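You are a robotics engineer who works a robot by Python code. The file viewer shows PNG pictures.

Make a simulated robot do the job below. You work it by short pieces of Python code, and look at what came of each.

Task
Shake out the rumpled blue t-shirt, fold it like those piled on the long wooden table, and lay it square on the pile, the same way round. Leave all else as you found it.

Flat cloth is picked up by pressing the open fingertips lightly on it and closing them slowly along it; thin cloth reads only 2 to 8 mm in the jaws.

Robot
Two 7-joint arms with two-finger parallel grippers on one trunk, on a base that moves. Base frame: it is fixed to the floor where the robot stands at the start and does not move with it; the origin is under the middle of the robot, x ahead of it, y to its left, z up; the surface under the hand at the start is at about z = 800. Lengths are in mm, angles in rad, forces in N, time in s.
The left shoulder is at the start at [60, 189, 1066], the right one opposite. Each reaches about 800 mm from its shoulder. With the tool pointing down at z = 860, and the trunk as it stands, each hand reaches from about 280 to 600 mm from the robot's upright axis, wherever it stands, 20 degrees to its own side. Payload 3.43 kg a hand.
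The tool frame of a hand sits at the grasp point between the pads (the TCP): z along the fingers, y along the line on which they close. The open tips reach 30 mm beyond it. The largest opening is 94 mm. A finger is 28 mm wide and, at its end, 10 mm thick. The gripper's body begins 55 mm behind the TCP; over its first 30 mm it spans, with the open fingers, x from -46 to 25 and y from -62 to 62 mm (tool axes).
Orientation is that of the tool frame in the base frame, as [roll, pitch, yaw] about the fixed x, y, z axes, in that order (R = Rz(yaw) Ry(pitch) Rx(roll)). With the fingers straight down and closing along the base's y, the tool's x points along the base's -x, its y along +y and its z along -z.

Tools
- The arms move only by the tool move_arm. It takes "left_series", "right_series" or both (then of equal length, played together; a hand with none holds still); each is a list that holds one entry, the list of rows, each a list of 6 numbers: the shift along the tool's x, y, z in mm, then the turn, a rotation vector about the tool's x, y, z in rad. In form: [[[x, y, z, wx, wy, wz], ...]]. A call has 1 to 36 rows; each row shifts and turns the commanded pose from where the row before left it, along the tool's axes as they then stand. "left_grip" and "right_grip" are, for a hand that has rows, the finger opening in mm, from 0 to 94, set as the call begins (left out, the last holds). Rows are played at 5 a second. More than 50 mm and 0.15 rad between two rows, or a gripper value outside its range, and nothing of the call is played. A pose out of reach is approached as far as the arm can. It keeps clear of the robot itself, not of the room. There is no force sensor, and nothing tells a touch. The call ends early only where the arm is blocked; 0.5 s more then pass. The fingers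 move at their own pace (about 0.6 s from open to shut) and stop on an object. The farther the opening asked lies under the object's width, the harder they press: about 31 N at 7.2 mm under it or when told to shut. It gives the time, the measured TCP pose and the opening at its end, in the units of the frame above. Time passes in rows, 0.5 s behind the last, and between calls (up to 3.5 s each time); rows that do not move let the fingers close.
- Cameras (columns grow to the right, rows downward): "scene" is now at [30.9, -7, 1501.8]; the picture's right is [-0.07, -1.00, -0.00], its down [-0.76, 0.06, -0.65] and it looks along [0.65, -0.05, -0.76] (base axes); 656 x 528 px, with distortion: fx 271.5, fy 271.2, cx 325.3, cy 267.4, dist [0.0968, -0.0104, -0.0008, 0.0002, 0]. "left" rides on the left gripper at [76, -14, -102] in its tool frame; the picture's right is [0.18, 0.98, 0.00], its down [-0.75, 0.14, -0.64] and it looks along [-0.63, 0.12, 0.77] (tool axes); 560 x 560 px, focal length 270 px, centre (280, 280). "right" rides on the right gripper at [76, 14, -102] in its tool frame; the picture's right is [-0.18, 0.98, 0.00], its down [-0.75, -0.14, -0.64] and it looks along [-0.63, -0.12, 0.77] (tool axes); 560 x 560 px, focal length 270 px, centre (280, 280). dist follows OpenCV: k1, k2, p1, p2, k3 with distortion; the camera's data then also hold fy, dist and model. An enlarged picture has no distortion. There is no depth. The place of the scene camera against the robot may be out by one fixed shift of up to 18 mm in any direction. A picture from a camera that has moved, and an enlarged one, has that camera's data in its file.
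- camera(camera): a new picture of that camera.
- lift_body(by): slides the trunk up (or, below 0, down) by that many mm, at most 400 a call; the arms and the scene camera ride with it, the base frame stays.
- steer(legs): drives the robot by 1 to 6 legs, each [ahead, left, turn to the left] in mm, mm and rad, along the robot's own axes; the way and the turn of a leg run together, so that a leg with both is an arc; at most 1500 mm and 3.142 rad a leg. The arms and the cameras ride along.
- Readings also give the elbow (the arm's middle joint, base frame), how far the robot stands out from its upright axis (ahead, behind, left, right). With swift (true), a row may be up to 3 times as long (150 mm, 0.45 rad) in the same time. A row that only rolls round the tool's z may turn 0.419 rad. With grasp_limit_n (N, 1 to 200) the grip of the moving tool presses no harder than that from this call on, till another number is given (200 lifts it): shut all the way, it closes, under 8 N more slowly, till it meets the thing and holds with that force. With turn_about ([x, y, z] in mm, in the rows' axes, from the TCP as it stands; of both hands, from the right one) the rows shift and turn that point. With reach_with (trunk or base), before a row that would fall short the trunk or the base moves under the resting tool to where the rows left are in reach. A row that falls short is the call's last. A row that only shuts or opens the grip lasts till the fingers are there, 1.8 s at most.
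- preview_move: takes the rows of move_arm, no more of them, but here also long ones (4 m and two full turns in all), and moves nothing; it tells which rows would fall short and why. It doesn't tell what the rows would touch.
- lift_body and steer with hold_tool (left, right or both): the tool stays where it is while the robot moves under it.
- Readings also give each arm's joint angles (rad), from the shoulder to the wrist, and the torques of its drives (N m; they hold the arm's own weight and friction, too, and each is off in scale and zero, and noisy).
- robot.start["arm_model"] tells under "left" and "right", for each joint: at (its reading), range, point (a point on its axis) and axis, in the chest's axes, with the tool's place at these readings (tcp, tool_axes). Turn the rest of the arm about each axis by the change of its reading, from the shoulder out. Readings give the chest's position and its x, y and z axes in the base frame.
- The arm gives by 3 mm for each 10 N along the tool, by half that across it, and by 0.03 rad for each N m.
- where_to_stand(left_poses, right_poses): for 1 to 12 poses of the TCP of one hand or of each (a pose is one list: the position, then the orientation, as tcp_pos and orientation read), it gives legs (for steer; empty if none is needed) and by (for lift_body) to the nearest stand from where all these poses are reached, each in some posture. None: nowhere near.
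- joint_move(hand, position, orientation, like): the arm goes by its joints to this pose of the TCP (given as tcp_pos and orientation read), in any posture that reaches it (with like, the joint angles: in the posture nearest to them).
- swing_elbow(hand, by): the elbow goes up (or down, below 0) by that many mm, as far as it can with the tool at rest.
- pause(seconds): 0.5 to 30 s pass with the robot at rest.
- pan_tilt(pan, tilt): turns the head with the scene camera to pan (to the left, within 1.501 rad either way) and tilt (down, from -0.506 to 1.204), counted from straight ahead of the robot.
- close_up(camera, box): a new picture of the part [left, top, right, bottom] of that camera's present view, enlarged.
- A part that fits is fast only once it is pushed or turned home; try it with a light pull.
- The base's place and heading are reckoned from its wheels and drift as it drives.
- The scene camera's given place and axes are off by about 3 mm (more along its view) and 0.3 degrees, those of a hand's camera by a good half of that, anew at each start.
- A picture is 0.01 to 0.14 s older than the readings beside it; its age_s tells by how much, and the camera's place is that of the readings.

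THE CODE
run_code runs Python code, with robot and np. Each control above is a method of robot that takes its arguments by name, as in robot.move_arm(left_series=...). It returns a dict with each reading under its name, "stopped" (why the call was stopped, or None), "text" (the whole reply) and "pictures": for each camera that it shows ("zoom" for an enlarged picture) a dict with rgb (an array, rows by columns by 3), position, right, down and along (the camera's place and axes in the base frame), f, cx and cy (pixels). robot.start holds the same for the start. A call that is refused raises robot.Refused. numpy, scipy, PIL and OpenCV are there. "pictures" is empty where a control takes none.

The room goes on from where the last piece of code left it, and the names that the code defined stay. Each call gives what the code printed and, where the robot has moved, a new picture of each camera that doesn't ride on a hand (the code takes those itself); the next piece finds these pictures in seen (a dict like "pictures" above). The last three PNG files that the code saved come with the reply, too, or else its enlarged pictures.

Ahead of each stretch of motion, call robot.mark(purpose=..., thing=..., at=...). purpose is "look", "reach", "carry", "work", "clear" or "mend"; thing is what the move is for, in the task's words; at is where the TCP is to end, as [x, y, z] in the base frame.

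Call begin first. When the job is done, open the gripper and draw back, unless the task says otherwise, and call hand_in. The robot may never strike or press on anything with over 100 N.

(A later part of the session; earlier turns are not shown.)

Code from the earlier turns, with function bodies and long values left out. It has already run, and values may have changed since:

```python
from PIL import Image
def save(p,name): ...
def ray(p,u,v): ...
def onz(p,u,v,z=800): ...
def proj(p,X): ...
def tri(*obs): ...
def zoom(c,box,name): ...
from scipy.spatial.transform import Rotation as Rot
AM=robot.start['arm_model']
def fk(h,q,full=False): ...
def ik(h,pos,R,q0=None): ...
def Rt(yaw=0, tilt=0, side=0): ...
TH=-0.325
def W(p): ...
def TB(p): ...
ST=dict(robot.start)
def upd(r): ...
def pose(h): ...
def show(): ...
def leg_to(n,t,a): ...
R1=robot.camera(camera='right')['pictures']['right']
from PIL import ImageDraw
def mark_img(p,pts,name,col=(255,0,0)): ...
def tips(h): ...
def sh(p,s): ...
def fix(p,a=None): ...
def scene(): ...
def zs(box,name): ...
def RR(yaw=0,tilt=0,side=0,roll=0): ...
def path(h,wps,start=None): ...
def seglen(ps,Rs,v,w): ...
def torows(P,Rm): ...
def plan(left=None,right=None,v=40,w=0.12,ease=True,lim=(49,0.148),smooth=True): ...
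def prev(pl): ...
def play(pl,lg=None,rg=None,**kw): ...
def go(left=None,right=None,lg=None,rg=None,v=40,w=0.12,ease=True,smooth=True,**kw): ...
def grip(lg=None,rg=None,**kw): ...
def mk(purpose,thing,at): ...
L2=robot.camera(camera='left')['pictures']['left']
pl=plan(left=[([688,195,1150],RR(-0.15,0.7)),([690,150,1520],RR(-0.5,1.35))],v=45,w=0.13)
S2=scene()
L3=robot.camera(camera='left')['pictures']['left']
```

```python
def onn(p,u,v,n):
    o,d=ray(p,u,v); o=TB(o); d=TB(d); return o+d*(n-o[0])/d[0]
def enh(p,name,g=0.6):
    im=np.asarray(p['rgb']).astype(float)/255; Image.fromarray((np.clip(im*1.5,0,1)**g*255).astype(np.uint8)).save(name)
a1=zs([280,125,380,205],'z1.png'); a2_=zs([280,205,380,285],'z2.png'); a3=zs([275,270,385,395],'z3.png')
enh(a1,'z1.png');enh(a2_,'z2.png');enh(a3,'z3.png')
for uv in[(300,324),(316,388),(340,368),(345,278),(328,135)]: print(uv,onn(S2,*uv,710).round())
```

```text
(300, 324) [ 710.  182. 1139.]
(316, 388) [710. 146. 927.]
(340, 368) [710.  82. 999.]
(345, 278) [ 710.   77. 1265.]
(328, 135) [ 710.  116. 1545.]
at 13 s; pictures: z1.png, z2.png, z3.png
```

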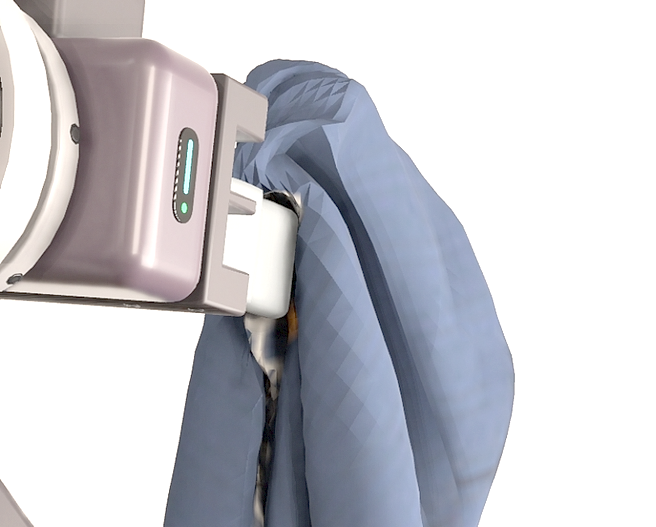

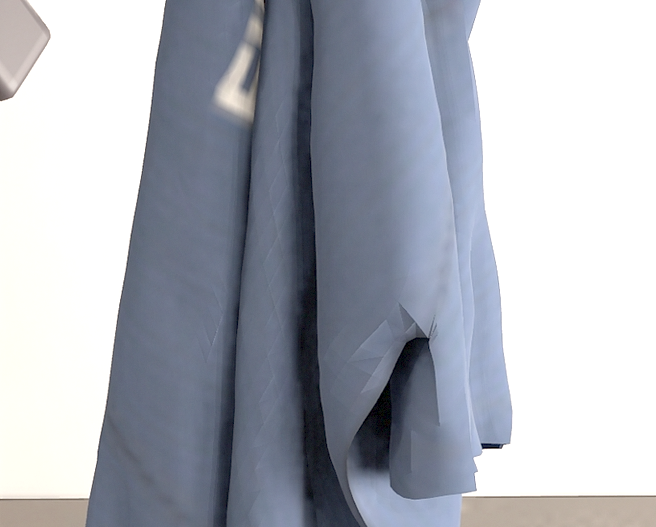

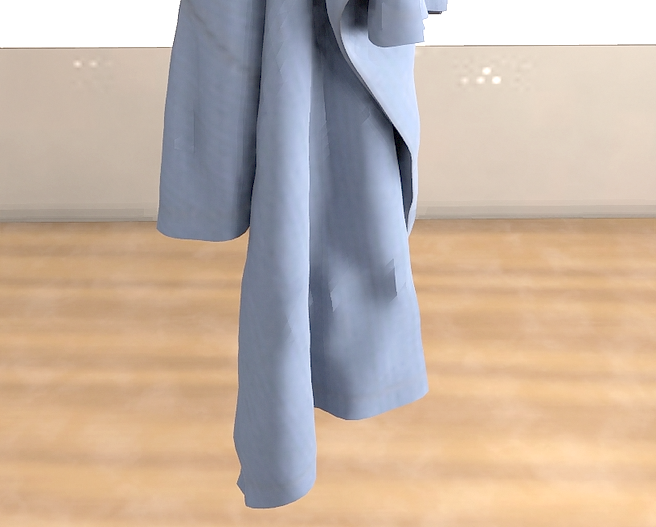

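```python
PL_a=pose('left'); VA=dict(S=S2,a1=a1,a2=a2_,a3=a3)
pl=plan(left=[([610,170,1400],RR(-1.0,1.32))],right=[([500,-90,1160],RR(0.4,0.6)),([520,-50,1350],RR(0.9,1.15))],v=42,w=0.13)
prev(pl)
def chest():
    return np.array(ST['chest position'],float),np.array(ST['chest axes'],float).T
def IK(h,p,R,q0=None,base=None):
    # base=(n,t,heading,chestz) or the present one
    if base is None: c,C=chest()
    else: c=W([base[0],base[1],base[3]]); C=Rot.from_euler('z',TH+base[2]).as_matrix()
    q,e=ik(h,C.T@(W(p)-c),C.T@R,ST[h+'_joint angles'] if q0 is None else q0)
    return q,e
for yaw in(0.6,0.9,1.2,1.5):
    for tilt in (0.9,1.15,1.4):
        q,e=IK('right',[610,90,1330],RR(yaw,tilt)); print(yaw,tilt,q.round(2),round(e,1))
```

```text
13 rows: left hand would fall short: row 10, 11, 12 (row 10: joint 6 at its end (1 is at the shoulder); short by 5.0 mm and 0.017 rad; another posture of the arm reaches the last pose; with reach_with the robot looks for a place from which the rows are in reach)
right hand would fall short: row 8, 9, 10, 11, 12, 13 (row 8: joint 6 at its end (1 is at the shoulder); short by 29.0 mm and 0.105 rad; another posture of the arm reaches the last pose; with reach_with the robot looks for a place from which the rows are in reach)
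0.6 0.9 [-0.19  0.02 -0.11  1.51  0.41  0.89 -0.53] 0.0
0.6 1.15 [-0.15 -0.15  0.04  1.7   0.79  0.59 -0.9 ] 0.0
0.6 1.4 [-0.12 -0.31  0.27  1.79  1.53  0.47 -1.62] 0.0
0.9 0.9 [-0.09  0.1  -0.21  1.6   0.71  0.96 -0.97] 20.6
0.9 1.15 [ 0.01  0.02 -0.07  1.65  1.07  0.96 -1.28] 0.0
0.9 1.4 [ 0.05 -0.17  0.24  1.68  1.49  0.93 -1.67] 0.0
1.2 0.9 [-0.08  0.11 -0.21  1.67  0.85  0.96 -1.27] 58.2
1.2 1.15 [-0.02  0.11 -0.21  1.76  1.15  0.96 -1.48] 48.1
1.2 1.4 [ 0.01  0.1  -0.21  1.88  1.47  0.96 -1.71] 48.7
1.5 0.9 [-0.1   0.13 -0.21  1.7   0.91  0.96 -1.5 ] 99.5
1.5 1.15 [-0.06  0.13 -0.21  1.77  1.17  0.96 -1.62] 97.6
1.5 1.4 [-0.05  0.12 -0.21  1.85  1.43  0.96 -1.74] 101.7
at 13 s; pictures: scene
```

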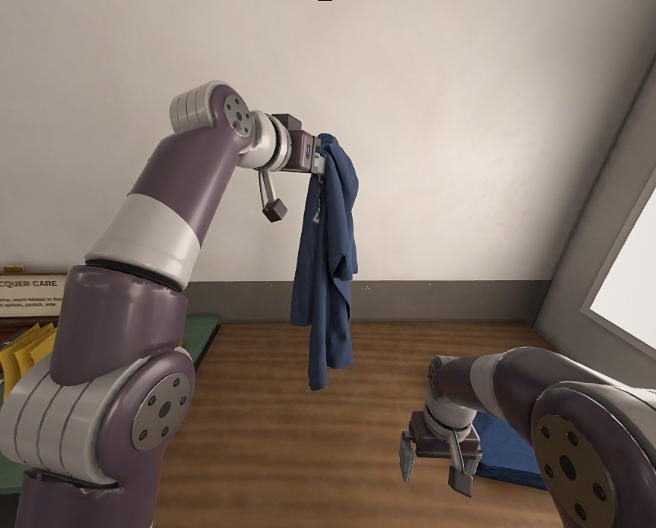

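```python
for cz in(1250,1350,1410):
    B=(133.5,133,0.006,cz)
    print(cz,'hold',*[np.round(x,2) for x in IK('left',TB(pose('left')[0]),pose('left')[1],base=B)])
    for yaw in(-0.8,-1.0): print(' L',yaw,*[np.round(x,2) for x in IK('left',[650,170,1480],RR(yaw,1.32),base=B)])
    for yaw in(0.7,0.9,1.1):
        for tilt in (1.0,1.2):
            print(' R',yaw,tilt,*[np.round(x,2) for x in IK('right',[640,90,1400],RR(yaw,tilt),base=B)])
```

```text
1250 hold [-0.25 -0.29  0.78  1.11  0.8   0.32 -0.84] 0.0
 L -0.8 [-0.04 -0.31  0.74  1.27  1.34  0.76 -1.5 ] 0.0
 L -1.0 [ 0.02  0.24 -0.21  1.79  1.43  0.96 -1.7 ] 6.55
 R 0.7 1.0 [-0.1  -0.11  0.31  1.67  0.99  0.6  -1.24] 0.0
 R 0.7 1.2 [-0.07 -0.31  0.66  1.6   1.45  0.58 -1.68] 0.0
 R 0.9 1.0 [-0.02  0.01  0.21  1.64  1.06  0.83 -1.45] 0.0
 R 0.9 1.2 [ 0.02 -0.13  0.48  1.62  1.41  0.84 -1.77] 0.0
 R 1.1 1.0 [ 0.01  0.29 -0.21  1.82  1.09  0.96 -1.61] 11.39
 R 1.1 1.2 [ 0.04  0.28 -0.21  1.94  1.39  0.96 -1.87] 15.86
1350 hold [-0.25 -0.31  0.89  1.35  1.99  0.25 -2.06] 0.01
 L -0.8 [-0.04 -0.31  0.86  1.48  1.7   0.75 -1.98] 0.0
 L -1.0 [ 0.02 -0.15  0.72  1.46  1.57  0.96 -1.96] 4.27
 R 0.7 1.0 [-0.1  -0.31  0.88  1.53  1.33  0.51 -1.64] 0.0
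 R 0.7 1.2 [-0.07 -0.31  0.9   1.65  1.89  0.61 -2.21] 0.01
 R 0.9 1.0 [-0.02 -0.15  0.73  1.54  1.3   0.73 -1.78] 0.0
 R 0.9 1.2 [ 0.02 -0.25  0.95  1.5   1.62  0.83 -2.09] 0.0
 R 1.1 1.0 [ 0.03  0.07  0.47  1.6   1.24  0.93 -1.9 ] 0.0
 R 1.1 1.2 [ 0.05  0.31  0.04  1.98  1.57  0.96 -2.24] 11.18
1410 hold [-0.26  0.06  0.35  1.87 -0.49 -0.5   0.38] 0.0
 L -0.8 [-0.04 -0.31  1.02  1.48  1.86  0.78 -2.2 ] 0.0
 L -1.0 [ 0.02 -0.31  1.21  1.19  1.6   0.96 -2.02] 4.39
 R 0.7 1.0 [-0.1  -0.31  1.07  1.5   1.61  0.49 -1.96] 0.01
 R 0.7 1.2 [-0.07 -0.31  1.13  1.57  2.07  0.67 -2.43] 0.01
 R 0.9 1.0 [-0.02 -0.23  1.06  1.4   1.42  0.71 -1.94] 0.0
 R 0.9 1.2 [ 0.02 -0.25  1.16  1.41  1.74  0.85 -2.26] 0.0
 R 1.1 1.0 [ 0.03  0.04  0.71  1.52  1.35  0.89 -2.07] 0.0
 R 1.1 1.2 [ 0.05 -0.08  0.98  1.42  1.57  0.96 -2.24] 11.17
at 13 s; pictures: none, as the robot has not moved
```

```python
mk('reach','shoulder of the blue t-shirt',[488,-81,1248])
r=upd(robot.lift_body(by=250,hold_tool='left')); show()
S3=scene()
b1=zs([270,225,390,320],'z1.png'); b2=zs([270,300,390,400],'z2.png'); enh(b1,'z1.png'); enh(b2,'z2.png')
save(robot.camera(camera='right')['pictures']['right'],'r.png')
```

```text
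left [ 688.5  148.1 1500.6] z [ 0.86 -0.45 -0.25] y [0.47 0.89 0.  ] w 5.1 q [-0.26 -0.17  0.54  1.52  1.81  0.24 -1.88]
right [ 488.1  -81.2 1247.8] z [-0. -0. -1.] y [-0.01  1.   -0.  ] w 93.9 q [ 0.09  0.17 -0.06  2.25  0.    0.78 -0.09]
base [133.5 133.2   0. ] 0.006 chest z 1311.9 t 17.1
at 18 s; pictures: scene, z1.png, z2.png, r.png
```

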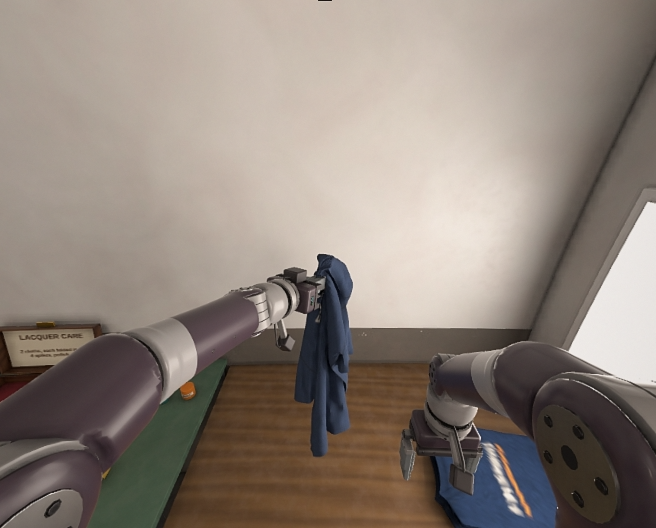

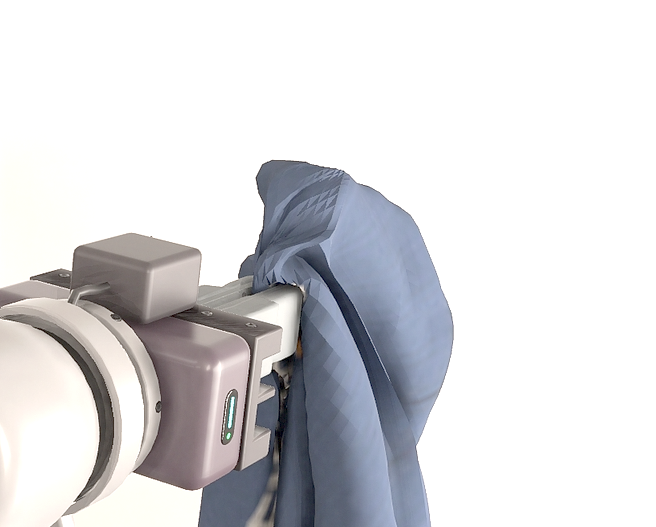

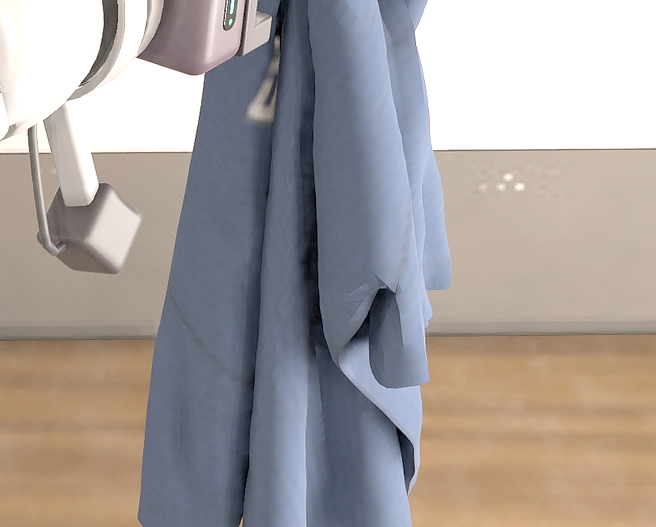

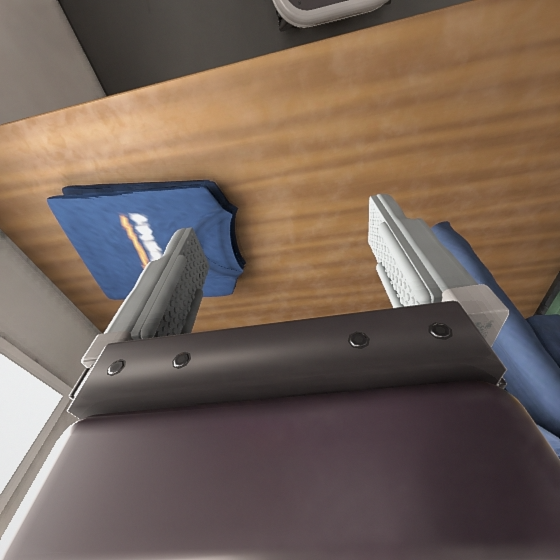

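```python
R3=robot.camera(camera='right')['pictures']['right']
for nm,o in [('collar corner',[(a1,352,82),(b1,345,175)]),('bulge',[(a1,513,370),(b1,453,325)]),('seam end',[(a1,495,450),(b1,420,420)]),('armpit',[(a2_,428,338),(b2,397,289)]),('cuff top',[(a2_,511,443),(b2,450,289)]),('cuff bot',[(a2_,476,490),(b2,428,382)]),('other cuff',[(S2,291,323),(S3,296,401)]),('hem low',[(S2,309,389),(S3,312,455)]),('hem2',[(S2,351,362),(S3,349,428)])]:
    X,e=tri(*o); print(nm,TB(X).round(),e)
pr=zoom('right',[35,130,265,360],'z1.png')
ps=zs([425,415,575,528],'z2.png')
```

```text
collar corner [ 758.  104. 1542.] [0.9, 0.9]
bulge [ 779.   52. 1457.] [0.3, 0.3]
seam end [ 720.   66. 1444.] [4.2, 4.2]
armpit [ 660.   81. 1339.] [0.9, 0.9]
cuff top [ 738.   47. 1265.] [0.8, 0.8]
cuff bot [ 653.   66. 1292.] [0.5, 0.5]
other cuff [ 673.  197. 1170.] [0.4, 0.4]
hem low [650. 158. 994.] [1.3, 1.3]
hem2 [ 701.   54. 1029.] [1.3, 1.3]
at 18 s; pictures: z1.png, z2.png
```

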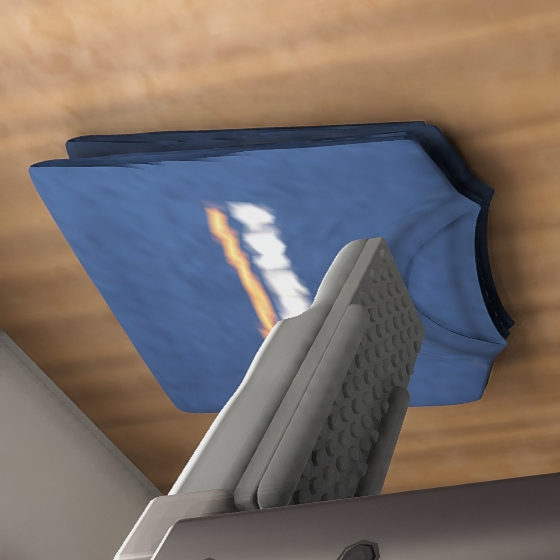

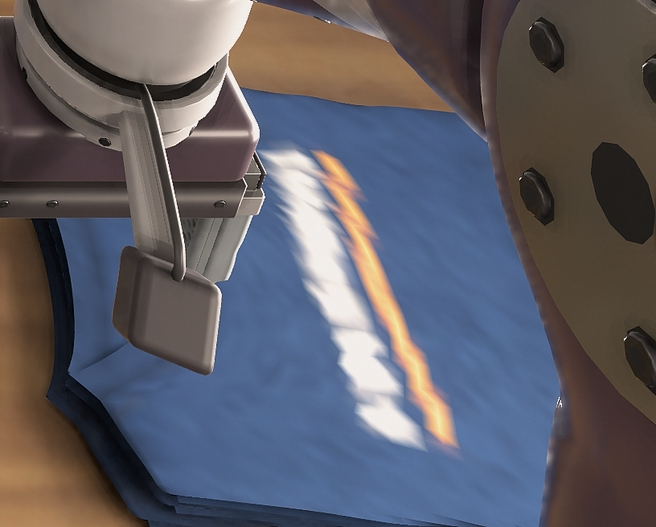

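```python
for nm,o in [('swoosh near',[(pr,213,204),(ps,450,452)]),('neck near',[(pr,480,206),(ps,69,376)]),('shoulder near',[(pr,416,140),(ps,166,494)]),('swoosh near(R1)',[(pr,213,204),(R1,35,304)])]:
    X,e=tri(*o); print(nm,TB(X).round(),e)
for z in(845,855):
    print(z,[ (nm,TB(onz(pr,*uv,z)).round()[:2].tolist()) for nm,uv in [('fold near',(30,168)),('fold far',(182,412)),('sh near',(416,140)),('neck near',(480,206)),('neck far',(507,345)),('sh far',(482,398)),('swoosh',(213,204)),('text',(245,203))]])
print('bottom',[TB(onz(pr,*uv,805)).round() for uv in[(66,141),(425,122),(494,191),(515,323)]])
print('table',[TB(onz(R3,*uv,800)).round() for uv in[(0,125),(475,0),(0,232),(85,328)]])
```

```text
swoosh near [ 593. -413.  862.] [3.9, 3.9]
neck near [ 611. -185.  910.] [2.3, 2.3]
shoulder near [ 548. -210.  928.] [1.2, 1.2]
swoosh near(R1) [ 591. -412.  860.] [0.5, 0.5]
845 [('fold near', [542.0, -550.0]), ('fold far', [810.0, -585.0]), ('sh near', [575.0, -237.0]), ('neck near', [638.0, -204.0]), ('neck far', [784.0, -221.0]), ('sh far', [847.0, -265.0]), ('swoosh', [596.0, -422.0]), ('text', [600.0, -396.0])]
855 [('fold near', [539.0, -540.0]), ('fold far', [802.0, -575.0]), ('sh near', [572.0, -234.0]), ('neck near', [633.0, -202.0]), ('neck far', [776.0, -218.0]), ('sh far', [838.0, -261.0]), ('swoosh', [593.0, -415.0]), ('text', [596.0, -389.0])]
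bottom [array([ 536., -541.,  805.]), array([ 575., -238.,  805.]), array([ 644., -199.,  805.]), array([ 787., -218.,  805.])]
table [array([ 415., -577.,  800.]), array([400., 220., 800.]), array([ 604., -758.,  800.]), array([ 944., -778.,  800.])]
at 18 s; pictures: none, as the robot has not moved
```

```python
c1=zs([295,405,360,465],'z1.png'); enh(c1,'z1.png')
c2=zoom('right',[420,205,560,345],'z2.png'); enh(c2,'z2.png')
c3=zoom('right',[420,300,560,460],'z3.png'); enh(c3,'z3.png')
```

```text
at 18 s; pictures: z1.png, z2.png, z3.png
```

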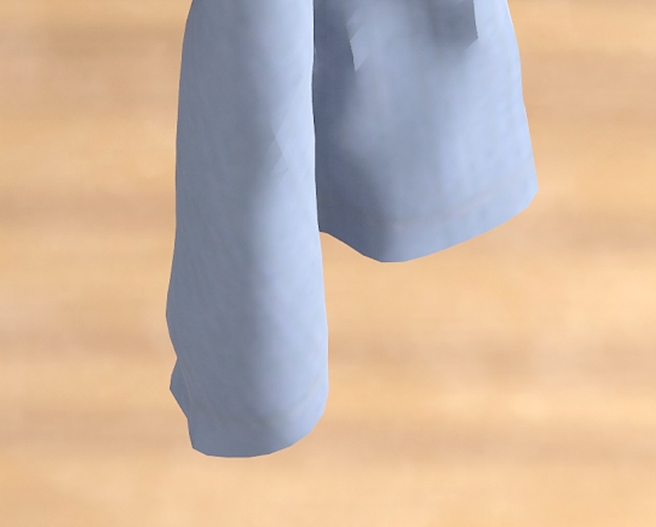

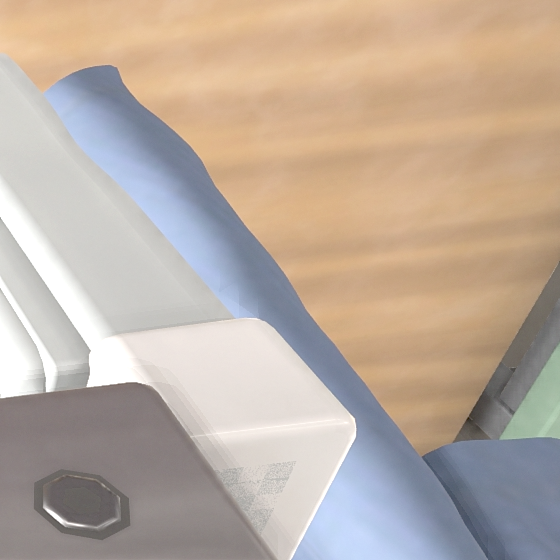

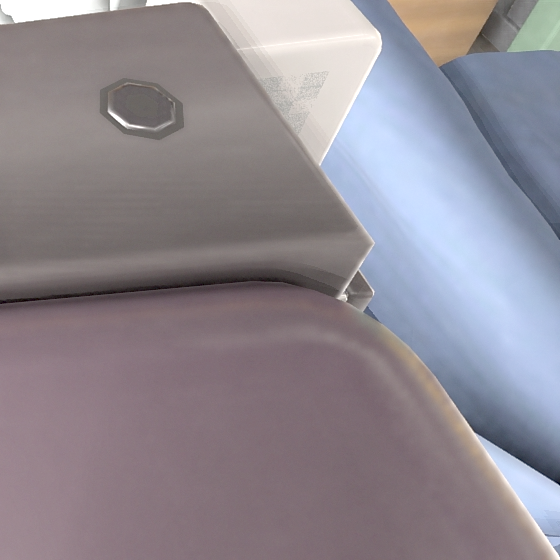

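```python
X,e=tri((c1,195,450),(c2,117,68)); print(TB(X),e)
pl=plan(left=[([730,148,1660],RR(-0.49,1.4))],right=[([540,-20,1160],RR(0.3,1.0)),([585,80,1090],RR(0.55,1.95))],v=42,w=0.135)
prev(pl)
print(IK('right',[585,80,1090],RR(0.55,1.95)),IK('right',[700,158,1160],RR(0.55,1.95)))
```

```text
[652.719 154.874 978.493] [3.5, 3.5]
16 rows: right hand would fall short: row 9, 10, 11, 12, 13, 14, 15, 16 (row 9: joint 2, 7 at its end (1 is at the shoulder); short by 17.0 mm and 0.14 rad; another posture of the arm reaches the last pose; with reach_with the robot looks for a place from which the rows are in reach)
(array([-0.152,  0.846,  1.45 ,  0.908, -0.404, -2.007, -0.026]), np.float64(0.0034289284863367317)) (array([-0.315,  1.147,  0.377,  1.531, -0.223, -1.864,  0.021]), np.float64(0.0017157811787536054))
at 18 s; pictures: scene
```

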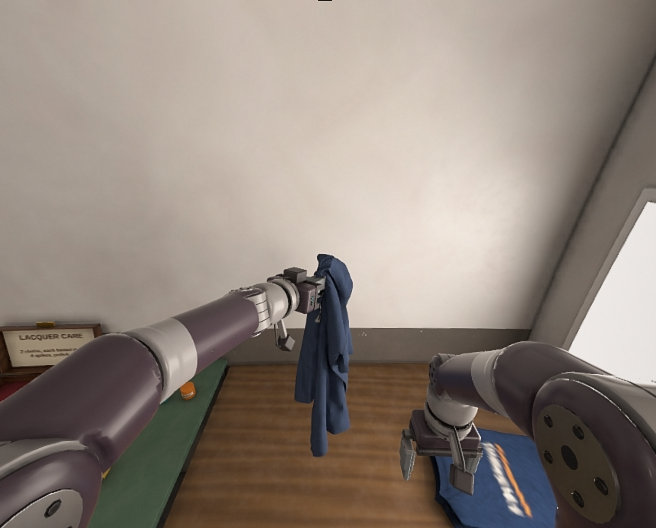

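```python
def inpl(h,p):
    c,C=chest(); s=TB(c+C@np.array(AM[h]['point'][0])); return float(np.arctan2(p[1]-s[1],p[0]-s[0]))
def okprev(pl):
    r=robot.preview_move(**{h+'_series':[pl[h][:36]] for h in pl}); print(len(list(pl.values())[0]),'rows:',r['text']); return 'every row is in reach' in r['text'] and 'short' not in r['text']
w1=[510,-45,1215]; w2=[565,40,1150]; w3=[595,105,1100]
pl=plan(left=[([730,148,1660],RR(-0.49,1.4))],right=[(w1,RR(inpl('right',w1),0.45)),(w2,RR(inpl('right',w2),1.35)),(w3,RR(0.45,1.9))],v=42,w=0.135)
if okprev(pl):
    mk('reach','hem corner of the blue t-shirt',w3)
    play(pl,rg=80); show()
    R4=robot.camera(camera='right')['pictures']['right']; enh(R4,'r.png',0.8)
```

```text
16 rows: every row is in reach
left [ 730.4  148.8 1660.7] z [ 0.87 -0.46 -0.17] y [ 0.47  0.88 -0.  ] w 5.1 q [-0.22  0.34 -0.22  1.29  0.69  0.44 -0.69]
right [ 593.9  107.1 1100.7] z [0.85 0.41 0.32] y [-0.43  0.9   0.  ] w 79.8 q [-0.34  0.78  1.36  1.08 -0.11 -1.98 -0.01]
base [133.5 133.2   0. ] 0.006 chest z 1310.6 t 21.6
at 22 s; pictures: scene, r.png
```

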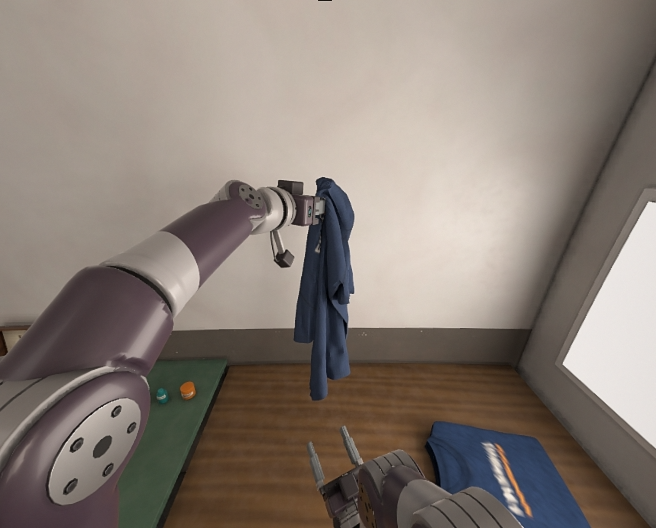

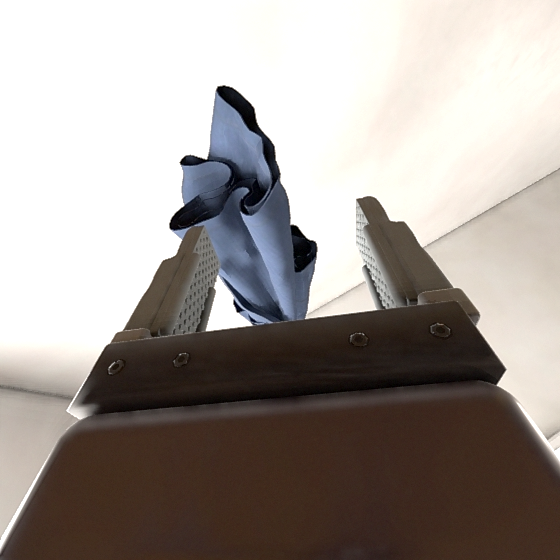

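```python
d1=zoom('right',[145,70,335,260],'z1.png'); enh(d1,'z1.png',0.45)
d2=zs([290,345,365,410],'z2.png'); enh(d2,'z2.png')
ps2=zs([415,405,600,528],'z3.png')
```

```text
at 22 s; pictures: z1.png, z2.png, z3.png
```

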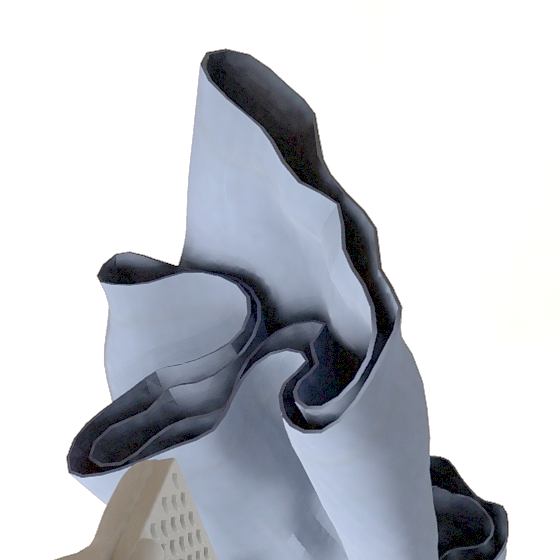

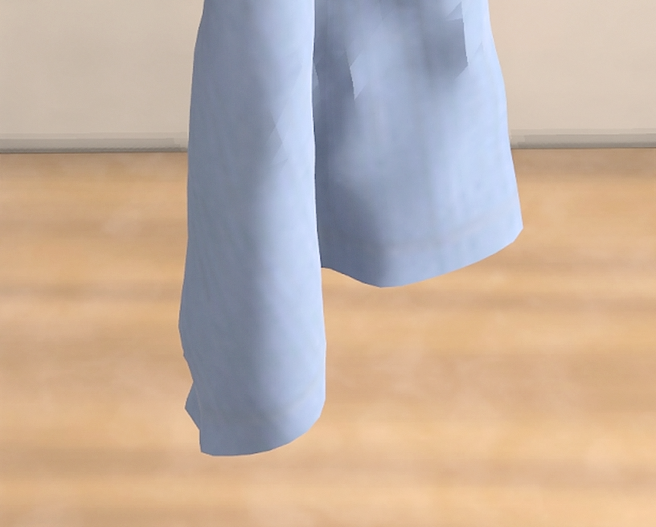

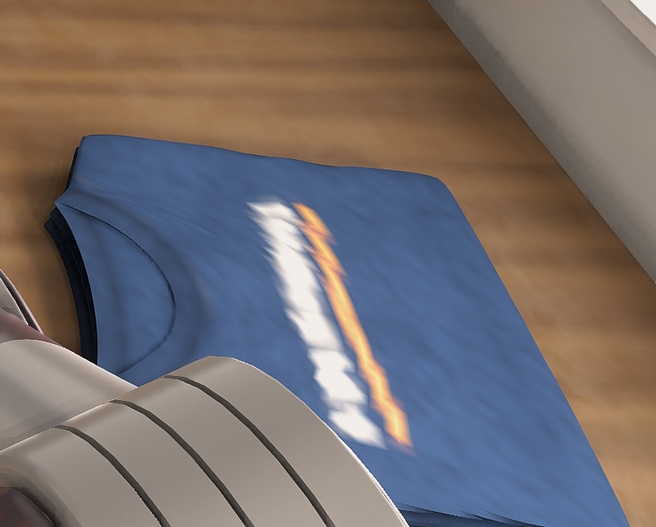

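```python
d3=zoom('right',[195,78,290,173],'z1.png'); enh(d3,'z1.png',0.5)
for nm,o in [('tip',[(d1,207,52),(d2,203,453)]),('kink',[(d1,316,115),(d2,186,408)]),('kink b',[(d1,316,115),(d2,324,400)]),('other',[(d1,70,470),(d2,521,230)]),('end2',[(d1,100,272),(d2,521,230)]),('mid',[(d1,310,430),(d2,380,287)])]:
    X,e=tri(*o); print(nm,TB(X).round(),e)
# epipolar sweep of hem points into the scene picture
im=Image.open('z2.png').convert('RGB'); dr=ImageDraw.Draw(im)
for k,uv in enumerate([(207,52),(316,115),(340,205),(400,310),(310,430),(70,470),(100,272),(250,285)]):
    o,d=ray(d1,*uv); 
    for s in range(150,460,10):
        u,v=proj(d2,o+d*s)[0]; dr.ellipse([u-1,v-1,u+1,v+1],fill=(255,0,0))
        if s%50==0: dr.text((u+3,v-4),f'{k}:{s}',fill=(0,0,0))
im.save('z2.png')
```

```text
tip [ 747.  151. 1082.] [8.9, 8.9]
kink [ 744.  165. 1105.] [0.3, 0.3]
kink b [ 739.  139. 1104.] [23.3, 23.3]
other [ 755.   50. 1179.] [0.9, 0.9]
end2 [ 788.   69. 1143.] [24.0, 24.0]
mid [ 723.  113. 1185.] [14.8, 14.8]
at 22 s; pictures: z1.png, z2.png
```

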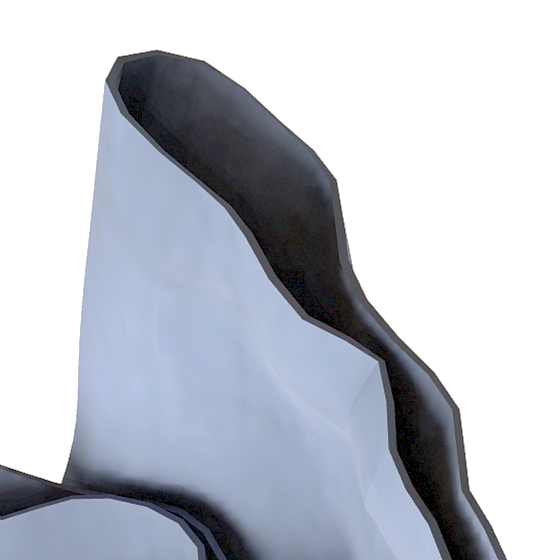

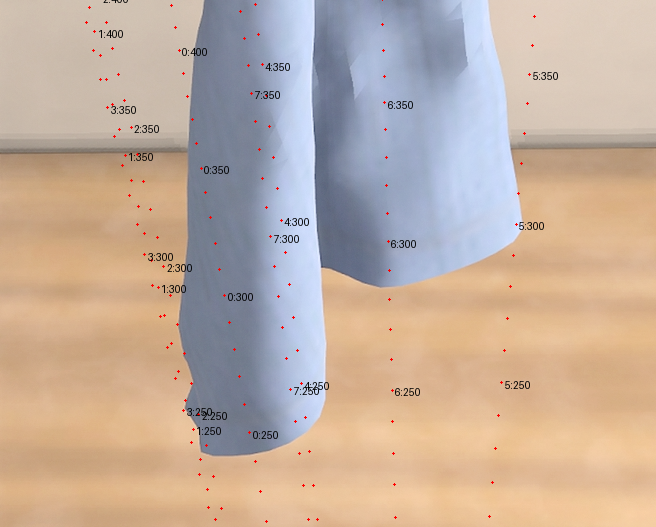

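```python
o,d=ray(d1,207,52); print([TB(o+d*s).round() for s in(240,270,300,330)])
w=[680,140,1050]
print(IK('right',w,RR(0.35,2.05)),IK('right',[770,158,1100],RR(0.3,2.2)))
pl=plan(right=[(w,RR(0.35,2.05))],v=30)
if okprev(pl):
    mk('reach','hem corner of the blue t-shirt',w)
    play(pl,rg=70); show()
    R5=robot.camera(camera='right')['pictures']['right']; enh(R5,'r.png',0.7)
```

```text
[array([ 742.,  141., 1080.]), array([ 769.,  147., 1090.]), array([ 797.,  153., 1101.]), array([ 824.,  160., 1111.])]
(array([-0.394,  1.365,  0.923,  0.643,  0.046, -1.84 , -0.01 ]), np.float64(0.0008752822733411634)) (array([-0.37 ,  1.625,  0.496,  0.456,  0.061, -1.638, -0.04 ]), np.float64(0.0022150653013554493))
5 rows: every row is in reach
left [ 730.   149.2 1660.9] z [ 0.87 -0.47 -0.17] y [ 0.47  0.88 -0.  ] w 5.1 q [-0.22  0.33 -0.22  1.29  0.7   0.43 -0.7 ]
right [ 681.9  140.2 1049.3] z [0.83 0.31 0.47] y [-0.35  0.94 -0.  ] w 70.0 q [-0.39  1.34  1.1   0.41  0.04 -1.77 -0.02]
base [133.5 133.2   0. ] 0.006 chest z 1313.1 t 23.5
at 23 s; pictures: scene, r.png
```

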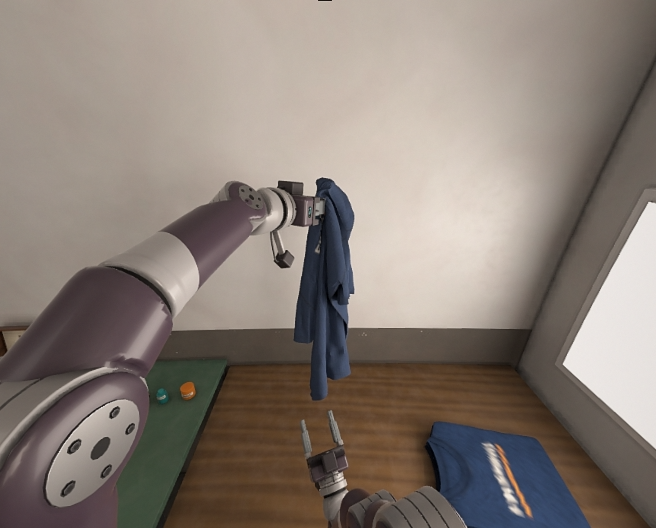

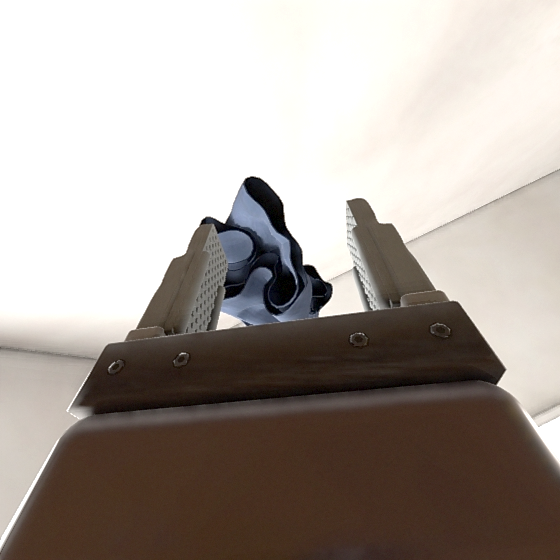

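```python
e1=zoom('right',[190,165,350,325],'z1.png'); enh(e1,'z1.png',0.45)
```

```text
at 24 s; pictures: z1.png
```

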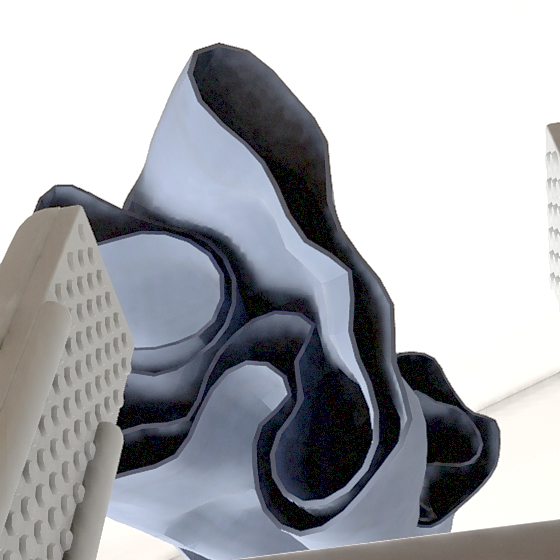

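```python
for nm,o in [('tip',[(d3,119,57),(e1,196,51)]),('tip2',[(d3,157,50),(e1,220,43)]),('kink',[(d3,337,180),(e1,328,145)]),('kink in',[(d3,384,360),(e1,351,272)]),('k3',[(d3,461,408),(e1,393,310)]),('hook',[(d1,305,431),(e1,300,531)]),('end2',[(d1,120,253),(e1,60,185)])]:
    X,e=tri(*o); print(nm,TB(X).round(),e)
```

```text
tip [ 787.  151. 1097.] [0.1, 0.1]
tip2 [ 788.  157. 1099.] [0.1, 0.1]
kink [ 758.  169. 1111.] [0.1, 0.1]
kink in [ 733.  161. 1123.] [0.0, 0.0]
k3 [ 721.  166. 1128.] [0.4, 0.4]
hook [ 694.  122. 1157.] [1.3, 1.3]
end2 [ 822.  103. 1157.] [0.5, 0.5]
at 24 s; pictures: none, as the robot has not moved
```

```python
w=[764,157,1121]
pl=plan(right=[([735,158,1078],RR(0.1,2.25)),(w,RR(0.0,2.35))],v=28)
if okprev(pl):
    mk('reach','hem corner of the blue t-shirt',w)
    play(pl,rg=58); show()
    R6=robot.camera(camera='right')['pictures']['right']; enh(R6,'r.png',0.6)
```

```text
6 rows: every row is in reach
left [ 730.4  149.5 1659.6] z [ 0.87 -0.47 -0.17] y [ 0.47  0.88 -0.  ] w 5.1 q [-0.22  0.34 -0.22  1.28  0.68  0.44 -0.68]
right [ 763.7  156.6 1122.6] z [0.71 0.   0.7 ] y [-0.  1.  0.] w 58.1 q [-0.46  1.74  0.42  0.27  0.33 -1.69 -0.3 ]
base [133.5 133.2   0. ] 0.006 chest z 1308.0 t 26.3
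at 26 s; pictures: scene, r.png
```

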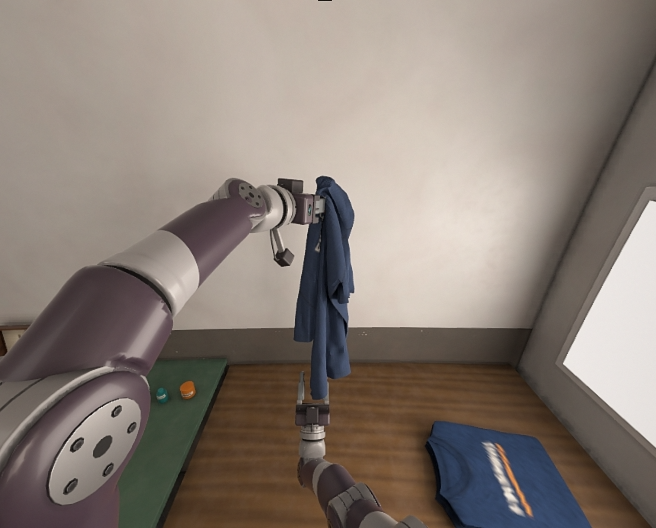

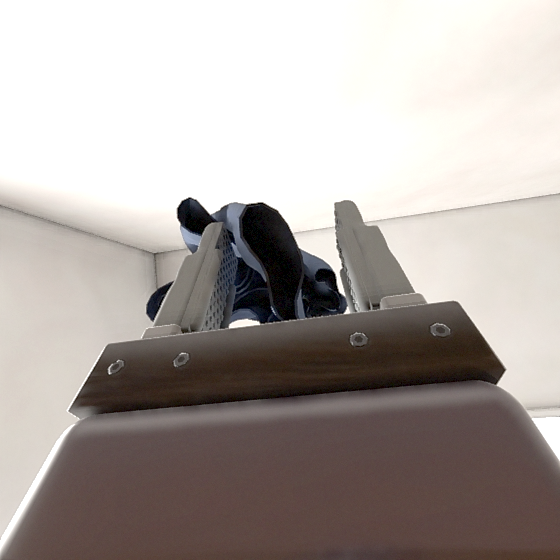

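```python
grip(rg=0); print(ST['right_width'])
enh(robot.camera(camera='right')['pictures']['right'],'r.png',0.6)
w1=[680,60,1150]; w2=[640,-10,1300]; w3=[640,-10,1450]
pl=plan(left=[([730,240,1620],RR(-0.3,1.35)),([720,300,1500],RR(-0.15,1.15)),([700,320,1380],RR(-0.15,0.9))],
        right=[(w1,RR(inpl('right',w1)-0.1,1.9,0,-0.1)),(w2,RR(inpl('right',w2),1.35,0,-0.6)),(w3,RR(inpl('right',w3),1.0,0,-1.2))],v=42,w=0.135)
okprev(pl)
```

```text
7.3
16 rows: every row is in reach
at 28 s; pictures: scene, r.png
```

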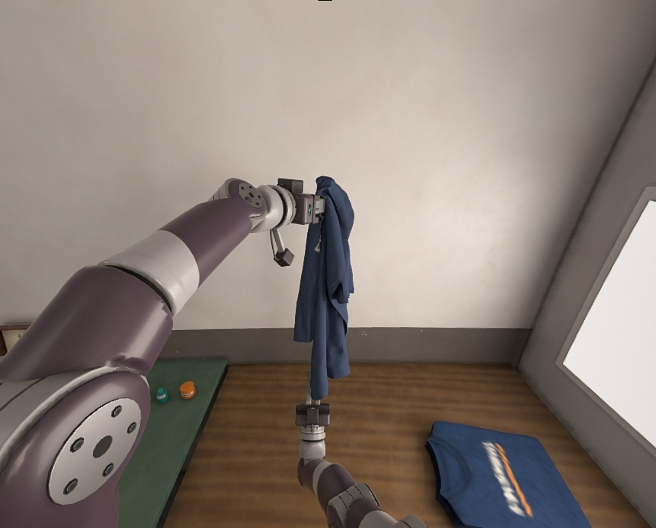

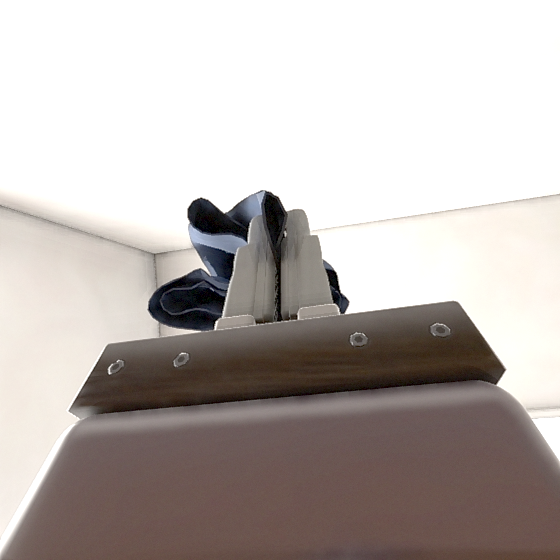

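```python
mk('work','shake out the blue t-shirt',w3)
play(pl); show()
enh(robot.camera(camera='left')['pictures']['left'],'l.png',0.7)
```

```text
left [ 700.9  320.1 1379.6] z [ 0.77 -0.11 -0.62] y [0.15 0.99 0.  ] w 5.1 q [ 0.05  0.08  0.24  1.76  0.76  0.23 -0.88]
right [ 640.    -9.4 1450. ] z [ 0.84  0.08 -0.54] y [-0.53  0.31 -0.79] w 7.3 q [-0.1  -0.1   0.06  2.01 -0.04  0.17 -1.16]
base [133.5 133.2   0. ] 0.006 chest z 1314.2 t 31.9
at 32 s; pictures: scene, l.png
```

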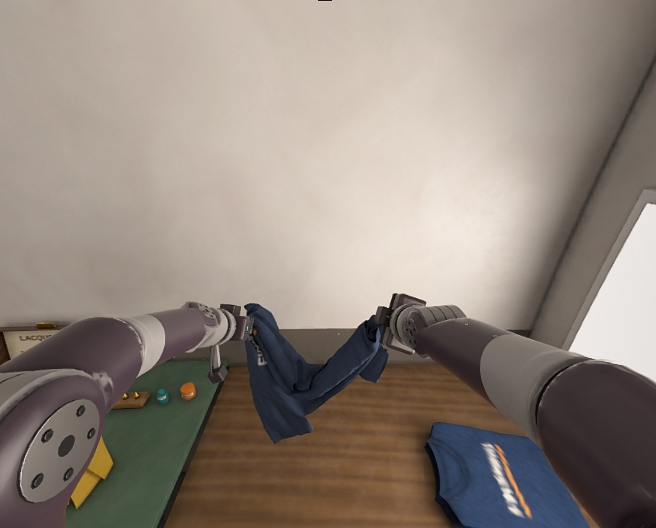

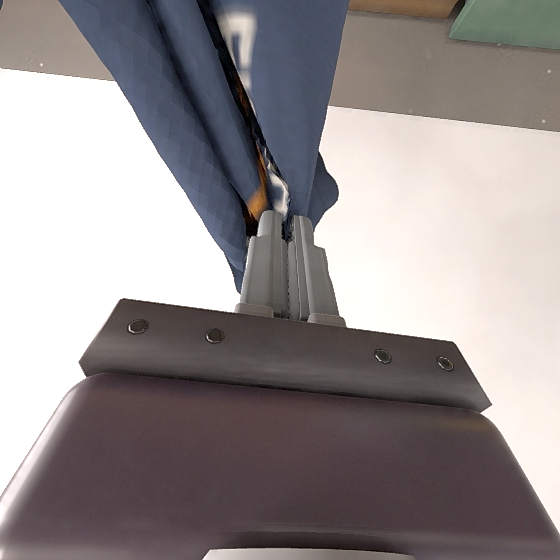

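```python
g1=zs([230,280,430,450],'z1.png'); enh(g1,'z1.png')
wr=[690,60,1590]
pl=plan(left=[([680,335,1370],RR(-0.15,0.9)),([590,340,1270],RR(-0.5,1.2))],right=[([650,0,1475],RR(0.12,1.0,0,-1.25)),(wr,RR(0.22,1.0,0,-1.5))],v=30,w=0.12)
if okprev(pl):
    mk('work','shake out the blue t-shirt',wr)
    play(pl,lg=85); show()
    g2=zs([250,200,450,470],'z2.png'); enh(g2,'z2.png')
    enh(robot.camera(camera='left')['pictures']['left'],'l.png',0.7)
```

```text
7 rows: every row is in reach
left [ 591.6  338.7 1271.4] z [ 0.82 -0.45 -0.36] y [0.48 0.88 0.  ] w 84.6 q [ 0.44 -0.2   0.92  1.95  1.98  0.96 -2.67]
right [ 690.3   62.4 1589.4] z [ 0.82  0.18 -0.54] y [-0.54 -0.05 -0.84] w 7.3 q [-0.24  0.21 -0.17  1.38 -0.04  0.72 -1.46]
base [133.5 133.2   0. ] 0.006 chest z 1314.0 t 37.6
at 38 s; pictures: scene, z1.png, z2.png, l.png
```

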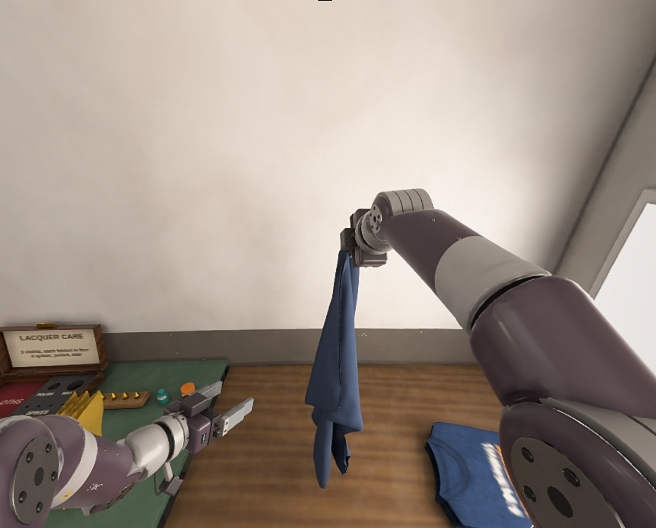

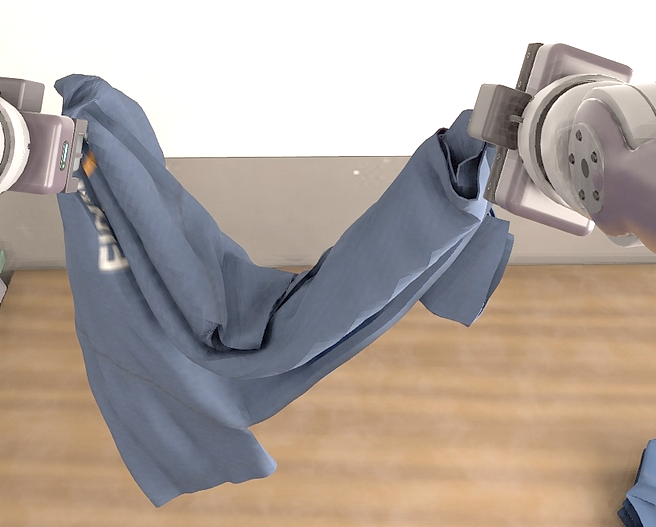

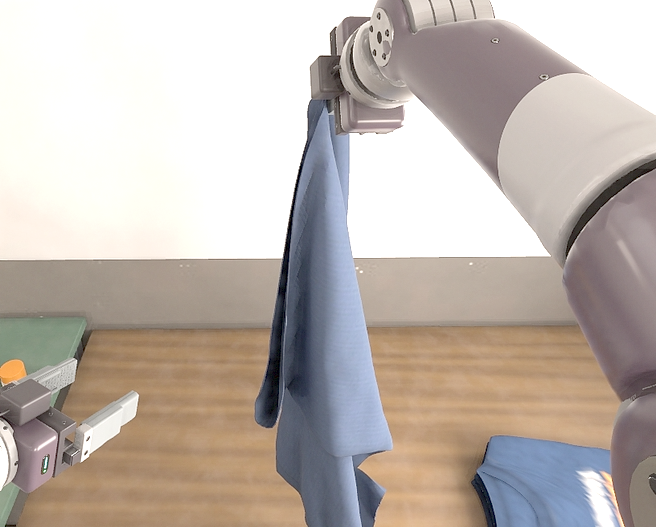

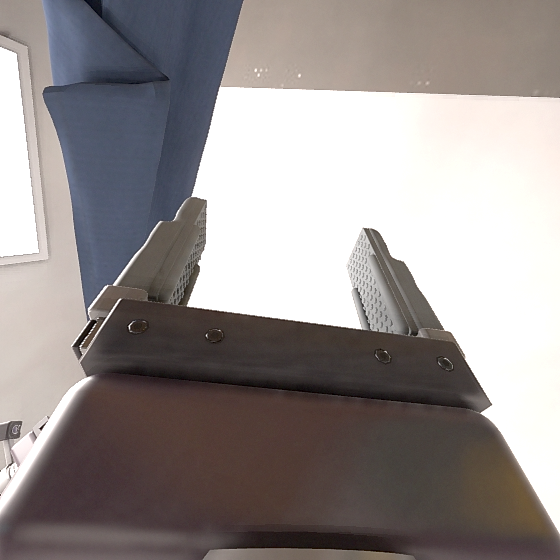

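```python
S5=scene(); L5=robot.camera(camera='left')['pictures']['left']
h1=zs([285,340,385,440],'z1.png'); enh(h1,'z1.png',0.5)
h2=zoom('left',[30,0,260,230],'z2.png'); enh(h2,'z2.png',0.5)
h3=zs([295,240,385,350],'z3.png'); enh(h3,'z3.png',0.5)
o,d=ray(g2,265,427)
for s in range(700,1000,50): print(s,TB(o+d*s).round(),proj(L5,o+d*s).round())
```

```text
700 [ 592.  138. 1232.] [[ 29. 136.]]
750 [ 621.  139. 1191.] [[72. 86.]]
800 [ 651.  141. 1151.] [[111.  42.]]
850 [ 680.  142. 1111.] [[145.   3.]]
900 [ 710.  143. 1070.] [[175. -32.]]
950 [ 739.  145. 1030.] [[202. -63.]]
at 43 s; pictures: z1.png, z2.png, z3.png
```

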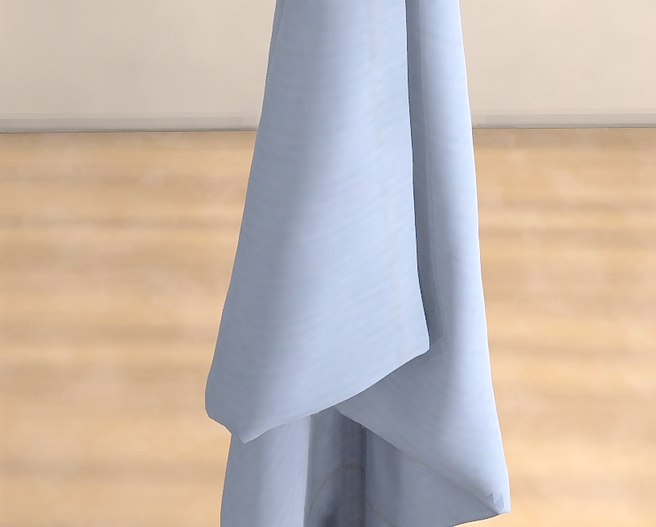

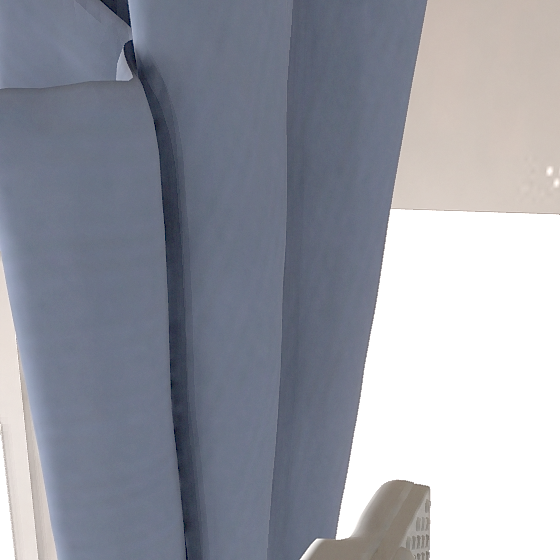

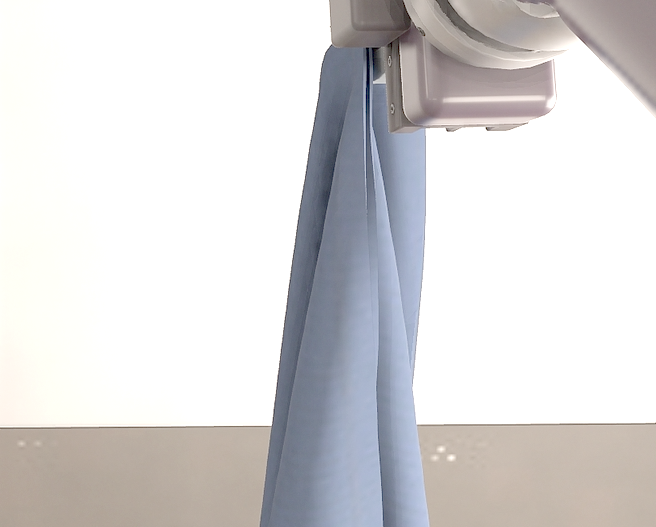

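```python
S5=scene(); L5=robot.camera(camera='left')['pictures']['left']; enh(L5,'l.png',0.7)
h1=zs([285,340,385,440],'z1.png'); enh(h1,'z1.png',0.5)
h3=zs([230,235,440,500],'z3.png'); enh(h3,'z3.png',0.5)
```

```text
at 44 s; pictures: l.png, z1.png, z3.png
```

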